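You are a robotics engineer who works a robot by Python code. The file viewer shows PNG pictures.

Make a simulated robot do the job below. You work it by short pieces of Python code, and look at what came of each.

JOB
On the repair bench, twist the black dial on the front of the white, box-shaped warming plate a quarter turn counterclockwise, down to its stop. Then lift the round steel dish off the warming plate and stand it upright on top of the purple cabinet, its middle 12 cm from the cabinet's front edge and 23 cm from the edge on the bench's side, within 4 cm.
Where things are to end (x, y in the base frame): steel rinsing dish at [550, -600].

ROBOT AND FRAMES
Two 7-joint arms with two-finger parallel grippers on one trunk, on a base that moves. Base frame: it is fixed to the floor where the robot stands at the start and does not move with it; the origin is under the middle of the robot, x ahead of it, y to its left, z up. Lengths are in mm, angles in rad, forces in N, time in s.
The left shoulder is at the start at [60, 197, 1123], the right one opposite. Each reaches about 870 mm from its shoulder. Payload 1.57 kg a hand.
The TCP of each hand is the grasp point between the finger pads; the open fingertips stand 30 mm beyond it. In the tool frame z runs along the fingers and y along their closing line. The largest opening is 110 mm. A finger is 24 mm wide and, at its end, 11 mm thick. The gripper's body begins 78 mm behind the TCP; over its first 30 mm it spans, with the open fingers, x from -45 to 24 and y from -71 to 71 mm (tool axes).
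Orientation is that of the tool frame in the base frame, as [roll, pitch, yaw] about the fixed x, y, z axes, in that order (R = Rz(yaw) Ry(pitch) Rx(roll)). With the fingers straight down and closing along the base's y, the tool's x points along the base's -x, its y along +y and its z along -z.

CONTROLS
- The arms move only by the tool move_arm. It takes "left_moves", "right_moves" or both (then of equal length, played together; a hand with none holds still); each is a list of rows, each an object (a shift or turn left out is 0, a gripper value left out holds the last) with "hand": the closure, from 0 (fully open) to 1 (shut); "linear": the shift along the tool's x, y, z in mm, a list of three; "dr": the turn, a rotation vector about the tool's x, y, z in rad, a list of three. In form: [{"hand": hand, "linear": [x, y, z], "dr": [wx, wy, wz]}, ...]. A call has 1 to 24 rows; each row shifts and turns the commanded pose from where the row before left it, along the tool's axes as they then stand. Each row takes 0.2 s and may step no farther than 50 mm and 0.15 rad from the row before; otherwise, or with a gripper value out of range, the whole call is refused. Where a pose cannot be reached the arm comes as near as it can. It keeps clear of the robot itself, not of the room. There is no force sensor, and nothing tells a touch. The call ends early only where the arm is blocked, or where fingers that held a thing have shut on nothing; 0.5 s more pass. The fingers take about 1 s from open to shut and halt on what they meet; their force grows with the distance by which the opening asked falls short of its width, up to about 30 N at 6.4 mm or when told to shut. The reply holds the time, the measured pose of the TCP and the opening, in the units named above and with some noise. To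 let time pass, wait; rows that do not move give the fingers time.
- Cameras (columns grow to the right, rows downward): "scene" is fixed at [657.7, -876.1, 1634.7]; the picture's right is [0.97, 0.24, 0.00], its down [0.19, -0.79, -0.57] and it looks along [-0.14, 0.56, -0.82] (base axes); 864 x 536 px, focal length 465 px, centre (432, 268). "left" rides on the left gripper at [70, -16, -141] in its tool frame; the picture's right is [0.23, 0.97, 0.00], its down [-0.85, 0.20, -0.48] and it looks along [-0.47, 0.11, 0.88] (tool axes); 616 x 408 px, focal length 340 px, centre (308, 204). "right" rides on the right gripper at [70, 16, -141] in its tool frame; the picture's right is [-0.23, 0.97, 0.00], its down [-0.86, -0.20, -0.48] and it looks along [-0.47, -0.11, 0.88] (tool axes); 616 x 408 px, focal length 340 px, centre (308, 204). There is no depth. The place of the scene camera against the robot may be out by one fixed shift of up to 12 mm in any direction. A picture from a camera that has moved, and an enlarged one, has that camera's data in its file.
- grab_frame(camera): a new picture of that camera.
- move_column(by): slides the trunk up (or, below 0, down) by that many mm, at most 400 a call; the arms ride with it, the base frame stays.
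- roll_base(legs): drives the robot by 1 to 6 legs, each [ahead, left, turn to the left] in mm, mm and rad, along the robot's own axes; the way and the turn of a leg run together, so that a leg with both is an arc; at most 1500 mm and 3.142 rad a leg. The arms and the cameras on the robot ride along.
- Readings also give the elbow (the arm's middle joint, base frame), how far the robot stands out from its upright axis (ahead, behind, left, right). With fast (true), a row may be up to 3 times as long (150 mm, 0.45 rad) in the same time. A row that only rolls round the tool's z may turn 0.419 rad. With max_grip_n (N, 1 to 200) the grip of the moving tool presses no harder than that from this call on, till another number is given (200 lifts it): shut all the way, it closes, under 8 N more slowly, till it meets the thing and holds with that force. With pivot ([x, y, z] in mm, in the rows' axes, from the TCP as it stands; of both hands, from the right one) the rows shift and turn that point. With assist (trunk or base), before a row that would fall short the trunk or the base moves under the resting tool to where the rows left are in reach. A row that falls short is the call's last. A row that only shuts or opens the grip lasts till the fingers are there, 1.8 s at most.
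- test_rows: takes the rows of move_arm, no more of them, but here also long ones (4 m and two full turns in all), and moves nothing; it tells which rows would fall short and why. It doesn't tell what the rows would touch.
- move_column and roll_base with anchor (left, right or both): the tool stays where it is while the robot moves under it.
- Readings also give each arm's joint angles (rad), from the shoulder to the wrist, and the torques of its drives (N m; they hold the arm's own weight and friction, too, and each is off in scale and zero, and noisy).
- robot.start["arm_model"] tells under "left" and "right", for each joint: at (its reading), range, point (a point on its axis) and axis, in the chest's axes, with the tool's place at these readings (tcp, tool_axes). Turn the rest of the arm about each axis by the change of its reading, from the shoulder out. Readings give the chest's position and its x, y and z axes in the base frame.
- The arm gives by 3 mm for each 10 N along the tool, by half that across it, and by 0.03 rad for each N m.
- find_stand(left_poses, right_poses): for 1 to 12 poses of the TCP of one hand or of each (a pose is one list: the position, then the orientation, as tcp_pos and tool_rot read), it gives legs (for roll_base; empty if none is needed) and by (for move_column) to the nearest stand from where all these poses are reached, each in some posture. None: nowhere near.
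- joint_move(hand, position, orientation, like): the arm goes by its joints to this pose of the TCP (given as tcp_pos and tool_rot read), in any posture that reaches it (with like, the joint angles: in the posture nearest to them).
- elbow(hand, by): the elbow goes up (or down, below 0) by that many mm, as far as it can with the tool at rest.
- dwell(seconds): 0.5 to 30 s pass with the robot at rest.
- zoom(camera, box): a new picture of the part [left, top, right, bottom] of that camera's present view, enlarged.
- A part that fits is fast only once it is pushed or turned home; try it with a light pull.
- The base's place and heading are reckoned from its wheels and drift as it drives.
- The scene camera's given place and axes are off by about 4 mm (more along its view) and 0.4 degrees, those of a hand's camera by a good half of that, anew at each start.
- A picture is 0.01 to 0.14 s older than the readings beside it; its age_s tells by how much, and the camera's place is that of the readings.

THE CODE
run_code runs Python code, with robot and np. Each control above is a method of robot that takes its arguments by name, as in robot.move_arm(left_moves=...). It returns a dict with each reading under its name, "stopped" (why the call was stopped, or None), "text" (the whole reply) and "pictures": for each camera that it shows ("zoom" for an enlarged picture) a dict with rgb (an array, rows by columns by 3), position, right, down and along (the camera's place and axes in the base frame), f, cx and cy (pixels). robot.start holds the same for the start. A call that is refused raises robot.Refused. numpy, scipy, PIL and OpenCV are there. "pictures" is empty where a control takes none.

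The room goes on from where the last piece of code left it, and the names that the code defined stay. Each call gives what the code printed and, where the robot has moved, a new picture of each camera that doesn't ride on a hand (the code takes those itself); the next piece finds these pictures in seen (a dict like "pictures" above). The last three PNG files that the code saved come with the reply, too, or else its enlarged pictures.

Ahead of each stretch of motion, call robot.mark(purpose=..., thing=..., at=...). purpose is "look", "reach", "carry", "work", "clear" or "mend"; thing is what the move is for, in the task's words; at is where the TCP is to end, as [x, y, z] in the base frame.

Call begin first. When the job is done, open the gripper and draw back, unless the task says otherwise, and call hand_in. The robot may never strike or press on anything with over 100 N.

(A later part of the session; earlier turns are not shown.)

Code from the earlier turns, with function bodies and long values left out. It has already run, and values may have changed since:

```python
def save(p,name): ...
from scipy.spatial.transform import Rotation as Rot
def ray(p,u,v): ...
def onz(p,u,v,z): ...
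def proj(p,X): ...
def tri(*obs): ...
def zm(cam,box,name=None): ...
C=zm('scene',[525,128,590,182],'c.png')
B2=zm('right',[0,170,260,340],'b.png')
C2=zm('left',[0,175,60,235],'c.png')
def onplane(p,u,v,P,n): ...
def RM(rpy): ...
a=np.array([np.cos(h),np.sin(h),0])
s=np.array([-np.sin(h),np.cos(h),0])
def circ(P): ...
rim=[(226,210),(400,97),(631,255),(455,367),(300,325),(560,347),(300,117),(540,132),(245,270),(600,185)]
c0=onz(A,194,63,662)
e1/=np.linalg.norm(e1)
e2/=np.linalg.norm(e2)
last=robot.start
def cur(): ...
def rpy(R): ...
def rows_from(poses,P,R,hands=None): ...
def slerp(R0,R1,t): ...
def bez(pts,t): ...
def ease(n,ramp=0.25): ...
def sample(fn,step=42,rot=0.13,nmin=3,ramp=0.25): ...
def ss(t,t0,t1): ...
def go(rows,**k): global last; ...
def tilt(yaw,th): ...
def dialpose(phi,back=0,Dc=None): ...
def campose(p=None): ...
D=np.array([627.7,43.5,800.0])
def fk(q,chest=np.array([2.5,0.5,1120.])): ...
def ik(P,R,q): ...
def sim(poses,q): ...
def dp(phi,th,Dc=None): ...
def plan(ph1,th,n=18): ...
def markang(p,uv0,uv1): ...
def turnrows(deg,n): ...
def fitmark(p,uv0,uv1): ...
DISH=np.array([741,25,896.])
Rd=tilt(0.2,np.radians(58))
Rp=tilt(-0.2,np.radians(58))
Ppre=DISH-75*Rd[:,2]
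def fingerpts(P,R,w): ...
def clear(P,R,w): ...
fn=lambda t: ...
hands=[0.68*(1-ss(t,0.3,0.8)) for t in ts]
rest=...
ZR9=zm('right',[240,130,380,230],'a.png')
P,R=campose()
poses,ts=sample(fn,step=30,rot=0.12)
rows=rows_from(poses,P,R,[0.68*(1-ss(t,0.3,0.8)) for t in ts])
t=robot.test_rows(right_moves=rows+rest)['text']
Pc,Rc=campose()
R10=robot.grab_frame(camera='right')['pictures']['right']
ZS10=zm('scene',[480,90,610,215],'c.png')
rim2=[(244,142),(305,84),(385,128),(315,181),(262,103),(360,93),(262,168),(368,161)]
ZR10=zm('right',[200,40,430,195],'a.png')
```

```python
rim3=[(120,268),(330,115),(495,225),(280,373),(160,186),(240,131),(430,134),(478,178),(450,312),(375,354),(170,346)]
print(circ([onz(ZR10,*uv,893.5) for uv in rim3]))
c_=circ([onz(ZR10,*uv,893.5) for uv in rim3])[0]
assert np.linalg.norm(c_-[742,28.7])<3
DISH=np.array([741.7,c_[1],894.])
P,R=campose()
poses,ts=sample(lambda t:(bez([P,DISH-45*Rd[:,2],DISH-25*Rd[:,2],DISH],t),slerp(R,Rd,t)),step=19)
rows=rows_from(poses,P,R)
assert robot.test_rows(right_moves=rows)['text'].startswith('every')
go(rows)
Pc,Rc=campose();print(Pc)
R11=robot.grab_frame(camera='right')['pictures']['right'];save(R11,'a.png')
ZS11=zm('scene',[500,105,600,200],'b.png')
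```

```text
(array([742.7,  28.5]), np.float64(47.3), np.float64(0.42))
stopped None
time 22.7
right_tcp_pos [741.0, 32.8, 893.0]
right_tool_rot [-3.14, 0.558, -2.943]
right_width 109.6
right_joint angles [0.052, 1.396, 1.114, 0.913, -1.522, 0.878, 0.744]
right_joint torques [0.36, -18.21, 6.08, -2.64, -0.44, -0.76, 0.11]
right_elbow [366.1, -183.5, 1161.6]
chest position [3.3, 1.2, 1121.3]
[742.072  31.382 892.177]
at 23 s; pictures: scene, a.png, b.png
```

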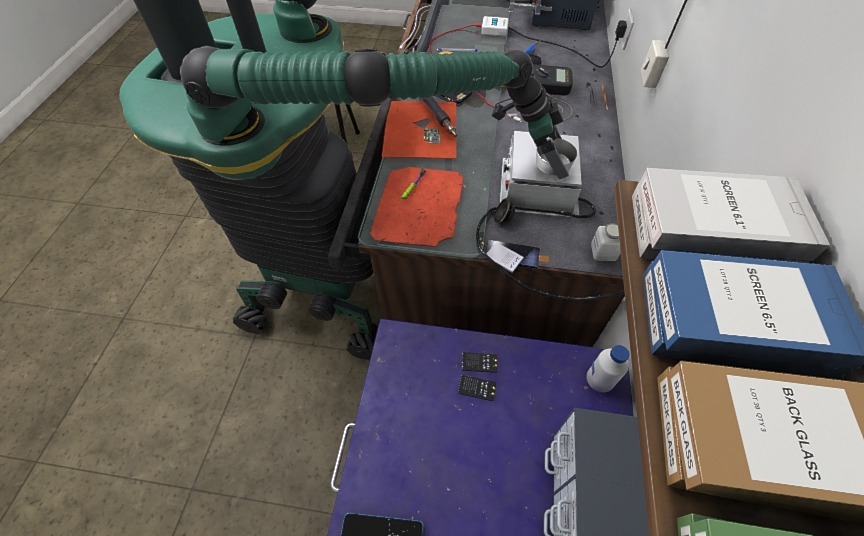

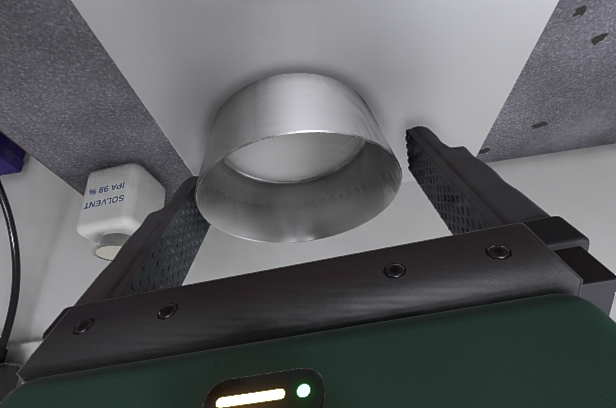

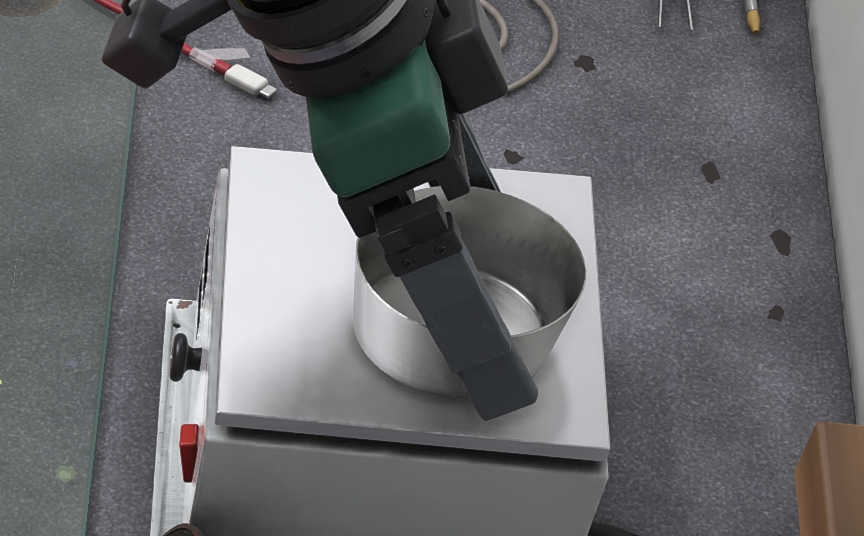

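```python
go([{'linear':[0,-2.5,0],'hand':0.05},{'hand':1.0}],max_grip_n=15)
P,R=campose();print(P)
GZ=P[2]
R12=robot.grab_frame(camera='right')['pictures']['right'];save(R12,'a.png')
GOAL=np.array([551,-602,662+GZ-854])
def carry(Rp):
    fn=lambda t:(bez([P,P+[0,0,110],np.array([660,-40,990.]),np.array([560,-560,1000.]),GOAL+[0,0,190],GOAL+[0,0,25]],t),slerp(R,Rp,ss(t,0.1,0.9)))
    poses,ts=sample(fn,step=45,rot=0.1,ramp=0.22)
    return poses,rows_from(poses,P,R)
for yaw in (-0.2,-0.5,-0.8,-1.0):
    poses,rows=carry(Rot.from_rotvec([0,0,yaw-0.2]).as_matrix()@R)
    print(yaw,len(rows),robot.test_rows(right_moves=rows+rows_from([(GOAL,poses[-1][1])],*poses[-1]))['text'])
print(np.array([p for p,_ in poses]).round())
q0=np.array(last['right_joint angles'])
for yaw in (-0.2,-1.0):
    print(yaw);sim(carry(Rot.from_rotvec([0,0,yaw-0.2]).as_matrix()@R)[0][::2],q0)
```

```text
stopped None
time 24.1
right_tcp_pos [741.9, 28.3, 892.5]
right_tool_rot [-3.137, 0.554, -2.939]
right_width 94.9
right_joint angles [0.059, 1.415, 1.15, 0.899, -1.55, 0.901, 0.728]
right_joint torques [-0.38, -17.7, 6.69, -2.84, -0.35, -0.71, 0.07]
right_elbow [372.8, -183.4, 1158.4]
chest position [2.9, 0.6, 1121.6]
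[743.213  27.057 892.273]
-0.2 23 every row is in reach
-0.5 23 every row is in reach
-0.8 23 every row is in reach
-1.0 23 every row is in reach
[[ 743.   27.  899.]
 [ 741.   25.  918.]
 [ 732.   12.  943.]
 [ 717.  -18.  962.]
 [ 701.  -56.  972.]
 [ 685.  -96.  976.]
 [ 671. -137.  978.]
 [ 658. -178.  978.]
 [ 645. -219.  976.]
 [ 634. -261.  972.]
 [ 622. -302.  967.]
 [ 611. -343.  960.]
 [ 601. -384.  952.]
 [ 591. -425.  941.]
 [ 581. -465.  927.]
 [ 572. -503.  909.]
 [ 565. -538.  885.]
 [ 558. -568.  855.]
 [ 554. -589.  818.]
 [ 552. -598.  781.]
 [ 551. -601.  751.]
 [ 551. -602.  732.]
 [ 551. -602.  725.]]
-0.2
[ 0.05  1.41  1.15  0.88 -1.53  0.91  0.7 ] [ 371. -181. 1156.]
[ 0.14  1.31  1.18  1.01 -1.51  0.96  0.73] [ 366. -207. 1188.]
[ 0.39  1.17  1.21  1.34 -1.5   0.93  0.84] [ 342. -277. 1231.]
[ 0.63  1.07  1.22  1.57 -1.48  0.86  0.87] [ 305. -334. 1260.]
[ 0.85  1.    1.21  1.7  -1.45  0.77  0.84] [ 263. -376. 1279.]
[ 1.03  0.96  1.17  1.77 -1.4   0.67  0.74] [ 224. -406. 1287.]
[ 1.17  0.97  1.11  1.76 -1.33  0.59  0.59] [ 193. -429. 1283.]
[ 1.27  1.03  1.05  1.68 -1.26  0.54  0.41] [ 172. -451. 1265.]
[ 1.31  1.15  0.97  1.54 -1.19  0.5   0.22] [ 163. -471. 1231.]
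[ 1.3   1.32  0.9   1.36 -1.16  0.45  0.06] [ 168. -485. 1177.]
[ 1.27  1.48  0.85  1.21 -1.15  0.39 -0.04] [ 180. -486. 1127.]
[ 1.24  1.54  0.83  1.15 -1.14  0.37 -0.08] [ 185. -484. 1107.]
-1.0
[ 0.05  1.41  1.15  0.88 -1.53  0.91  0.7 ] [ 371. -181. 1156.]
[ 0.14  1.31  1.18  1.01 -1.51  0.96  0.73] [ 366. -207. 1188.]
[ 0.37  1.17  1.21  1.33 -1.54  0.98  0.94] [ 344. -270. 1230.]
[ 0.58  1.07  1.22  1.55 -1.56  0.97  1.12] [ 313. -321. 1258.]
[ 0.76  1.01  1.21  1.69 -1.58  0.95  1.24] [ 279. -358. 1276.]
[ 0.91  0.97  1.17  1.76 -1.59  0.92  1.32] [ 248. -386. 1285.]
[ 1.03  0.97  1.12  1.76 -1.61  0.89  1.37] [ 225. -408. 1283.]
[ 1.1   1.02  1.04  1.69 -1.65  0.87  1.41] [ 212. -428. 1268.]
[ 1.13  1.13  0.96  1.57 -1.7   0.85  1.45] [ 210. -447. 1236.]
[ 1.12  1.29  0.87  1.4  -1.79  0.8   1.48] [ 219. -459. 1185.]
[ 1.08  1.44  0.81  1.27 -1.88  0.73  1.51] [ 230. -460. 1136.]
[ 1.06  1.51  0.79  1.22 -1.92  0.71  1.52] [ 235. -457. 1117.]
at 24 s; pictures: scene, a.png
```

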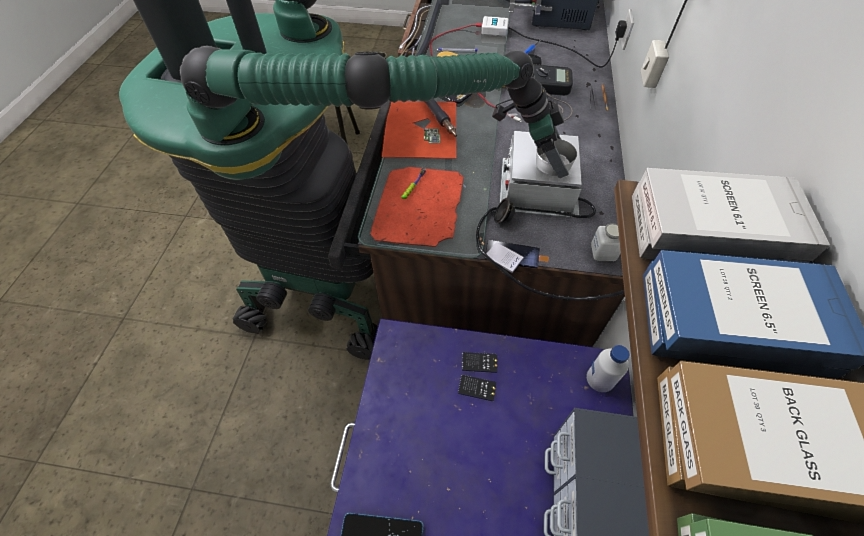

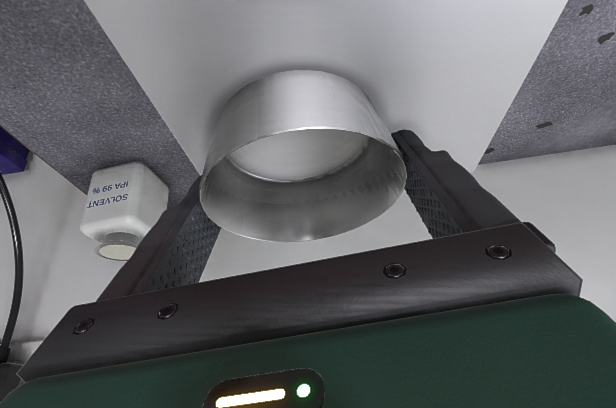

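```python
Rp=Rot.from_rotvec([0,0,-0.7]).as_matrix()@R
poses,rows=carry(Rp)
robot.mark(purpose='carry',thing='round steel dish',at=GOAL.round().tolist())
go(rows)
print([l for l in last['text'].split('\n') if 'reach' in l or 'short' in l])
Pc,Rc=campose();print(Pc)
R13=robot.grab_frame(camera='right')['pictures']['right'];save(R13,'a.png')
ZS13=zm('scene',[340,300,560,490],'b.png')
```

```text
stopped None
time 29.5
right_tcp_pos [549.7, -599.2, 720.9]
right_tool_rot [-3.138, 0.554, 2.647]
right_width 94.9
right_joint angles [1.234, 1.529, 0.855, 1.271, -1.796, 0.445, 0.838]
right_joint torques [-0.18, -16.52, 7.01, -1.98, -0.16, -0.6, 0.05]
right_elbow [187.5, -481.4, 1112.8]
chest position [2.2, -2.1, 1120.9]
[]
[ 548.89  -600.66   721.409]
at 30 s; pictures: scene, a.png, b.png
```

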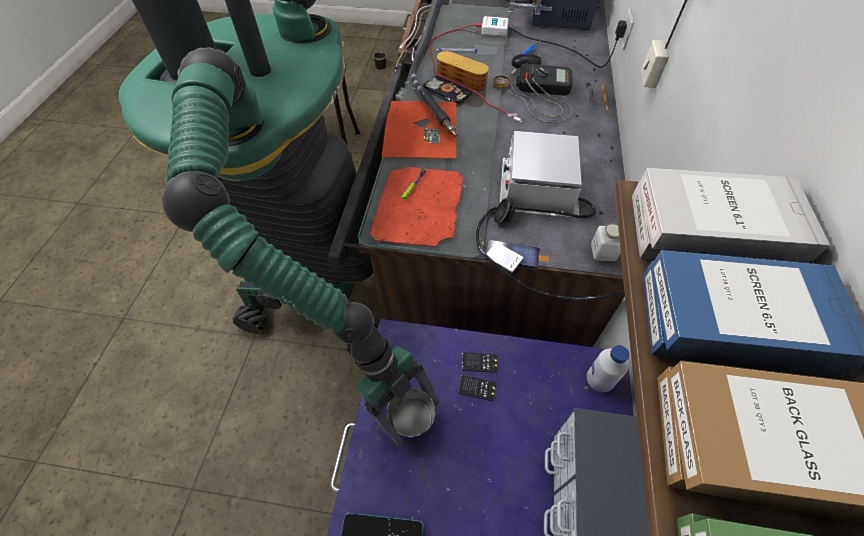

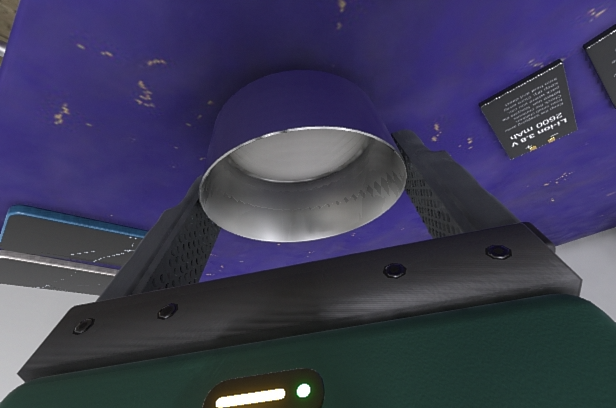

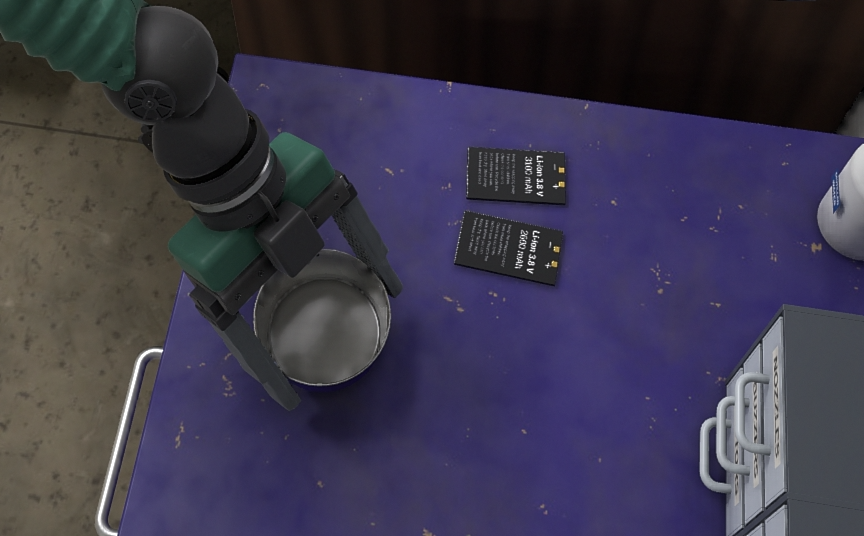

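```python
print(tri((R13,62,113),(ZS13,179,435)),tri((R13,146,94),(ZS13,228,386)),tri((R13,436,130),(ZS13,449,300)),tri((R13,479,105),(ZS13,454,264)),tri((R13,511,160),(ZS13,555,285)))
print(tri((R13,62,113),(B2,187,91)),tri((R13,146,94),(B2,255,104)),tri((R13,479,105),(B2,497,226)))
# plate top by the hand camera alone, and dish rim in the scene
print([circ([onz(ZS13,*uv,zz) for uv in [(254,320),(322,386),(391,318),(335,250),(275,366),(370,366)]]) for zz in (715,723,730)])
```

```text
(array([ 465.8, -687.2,  661.4]), [1.6, 1.6]) (array([ 488.9, -646.7,  662.1]), [1.2, 1.2]) (array([ 629.6, -548.9,  663.3]), [0.6, 0.6]) (array([ 627.5, -521.2,  663.5]), [0.8, 0.8]) (array([ 704.8, -519.7,  665.3]), [0.8, 0.8])
(array([ 467.5, -687.1,  660.9]), [0.0, 0.0]) (array([ 492.5, -653.9,  652.1]), [1.1, 1.1]) (array([ 631.2, -521.2,  659.1]), [1.3, 1.3])
[(array([ 547.3, -597.5]), np.float64(48.2), np.float64(0.33)), (array([ 548.3, -599.9]), np.float64(47.7), np.float64(0.33)), (array([ 549.1, -602.1]), np.float64(47.4), np.float64(0.32))]
at 30 s; pictures: none, as the robot has not moved
```

```python
P,R=campose();P1=np.array([550.5,-601.5,699.3])
poses,ts=sample(lambda t:(P+(P1-P)*t,R),step=6.5,ramp=0.35)
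go(rows_from(poses,P,R))
Pc,Rc=campose();print(Pc)
R14=robot.grab_frame(camera='right')['pictures']['right'];save(R14,'a.png')
ZS14=zm('scene',[360,370,470,460],'b.png')
```

```text
stopped None
time 31.0
right_tcp_pos [549.8, -598.3, 699.5]
right_tool_rot [-3.139, 0.556, 2.645]
right_width 94.9
right_joint angles [1.22, 1.595, 0.859, 1.213, -1.827, 0.435, 0.831]
right_joint torques [-0.5, -15.43, 6.55, -1.25, -0.24, -0.65, 0.12]
right_elbow [191.6, -479.5, 1093.7]
chest position [1.3, -1.3, 1121.6]
[ 551.058 -600.139  698.849]
at 31 s; pictures: scene, a.png, b.png
```

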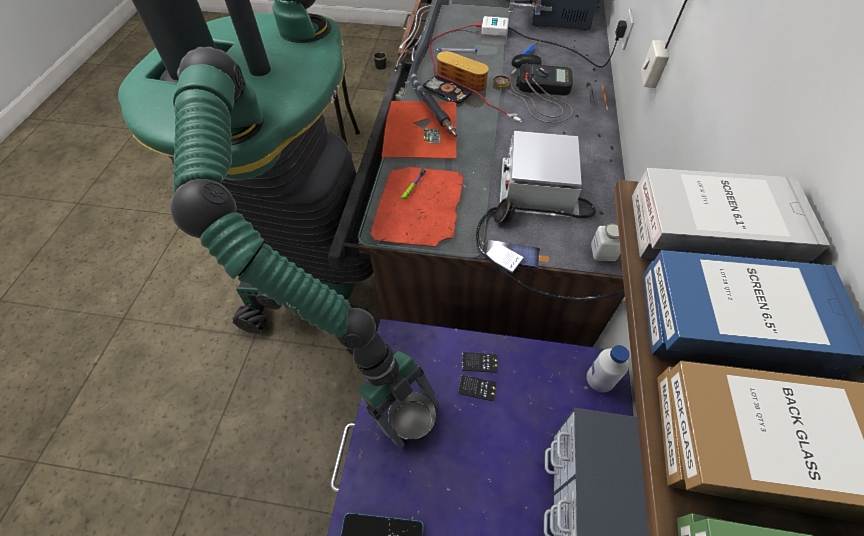

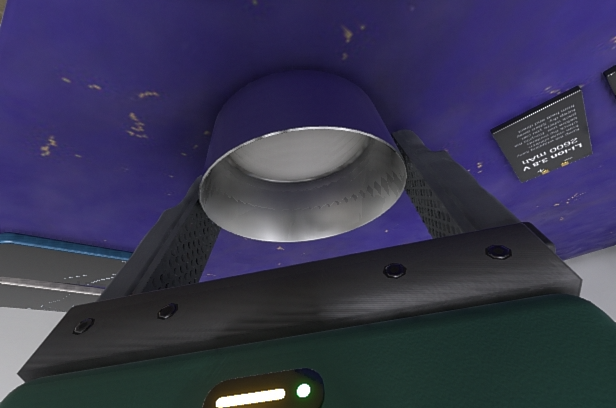

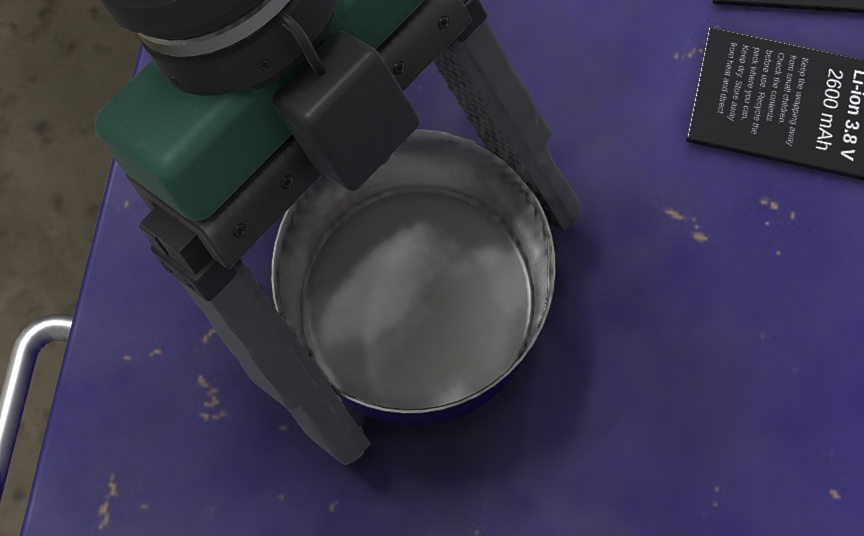

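```python
P,R=campose();P1=P-120*R[:,2]+[0,0,45]
poses,ts=sample(lambda t:(bez([P,P-70*R[:,2],P1],t),R),step=36,ramp=0.35)
rows=[{'hand':0.0}]+rows_from(poses,P,R)
assert robot.test_rows(right_moves=rows)['text'].startswith('every')
robot.mark(purpose='clear',thing='round steel dish',at=P1.round().tolist())
go(rows)
R15=robot.grab_frame(camera='right')['pictures']['right']
ZS15=zm('scene',[340,300,560,490],'a.png')
ZL15=zm('left',[0,175,60,235],'b.png')
ZB=zm('scene',[470,110,620,240],'c.png')
```

```text
stopped None
time 33.1
right_tcp_pos [494.4, -571.4, 846.6]
right_tool_rot [3.14, 0.551, 2.642]
right_width 109.8
right_joint angles [1.468, 1.183, 0.981, 1.742, -1.765, 0.543, 0.955]
right_joint torques [-0.58, -13.09, 7.73, -2.54, -0.22, -0.54, 0.07]
right_elbow [122.3, -487.6, 1221.2]
chest position [1.2, -1.2, 1121.3]
at 33 s; pictures: scene, a.png, b.png, c.png
```

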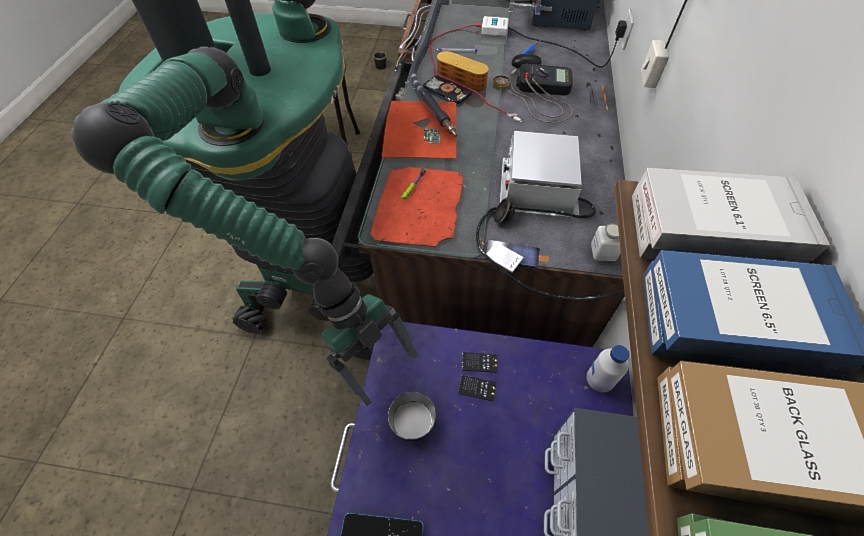

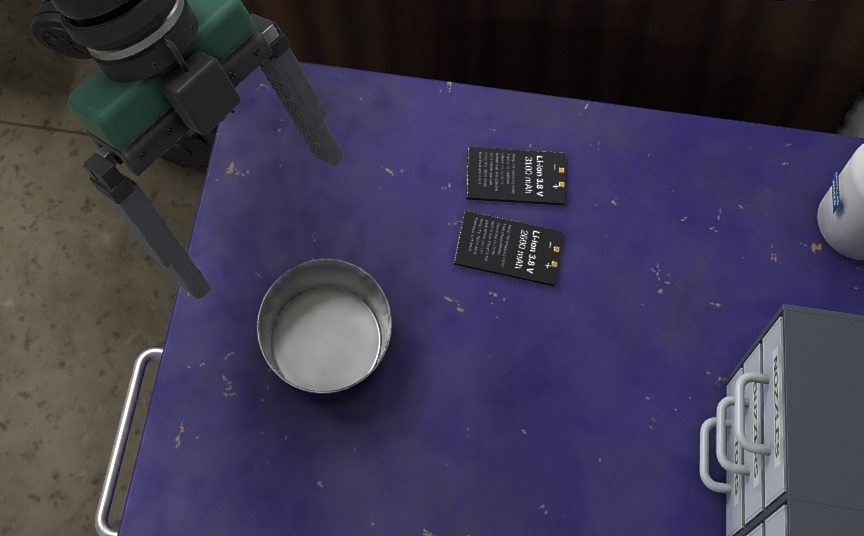

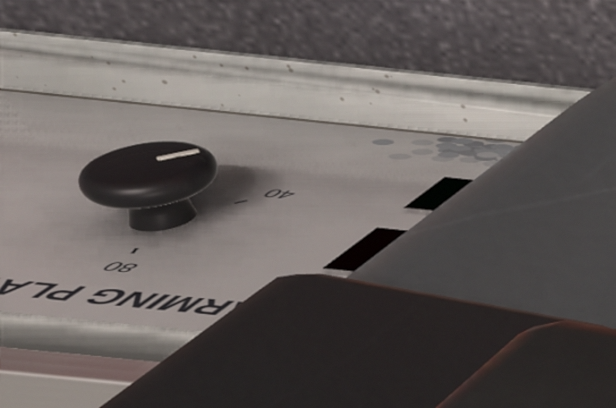

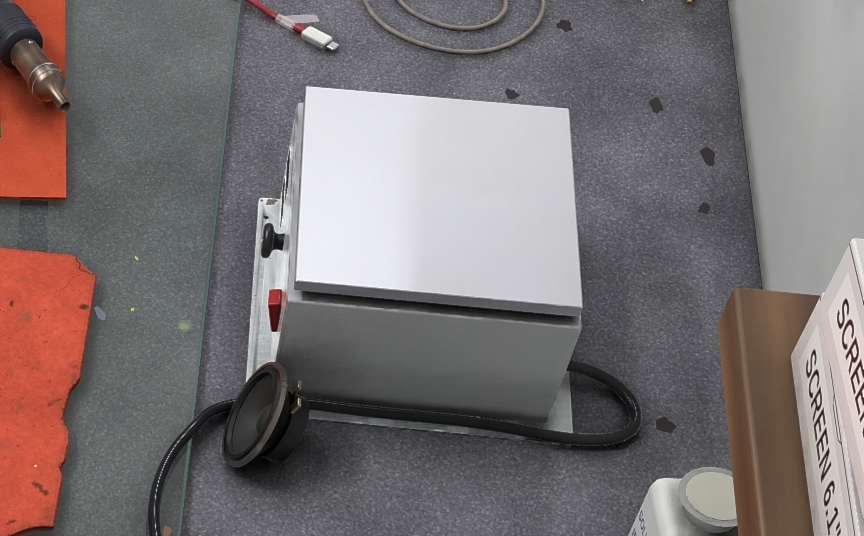

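```python
c_,r_,e_=circ([onz(ZS15,*uv,701) for uv in [(257,326),(324,393),(392,326),(326,259)]])
v=np.r_[c_,662]-c0;print(c_,r_,'from front',v@e1,'from bench side',v@e2)
print('mark before/after',markang(C2,(145,164),(153,179)),markang(ZL15,(157,159),(199,151)))
```

```text
[ 548.4 -599. ] 47.9 from front 115.59514915035179 from bench side 225.17554838763854
mark before/after 45.066319988720664 133.7356366103045
at 33 s; pictures: none, as the robot has not moved
```

Request:
hand_in()

```text
Handed in.
```

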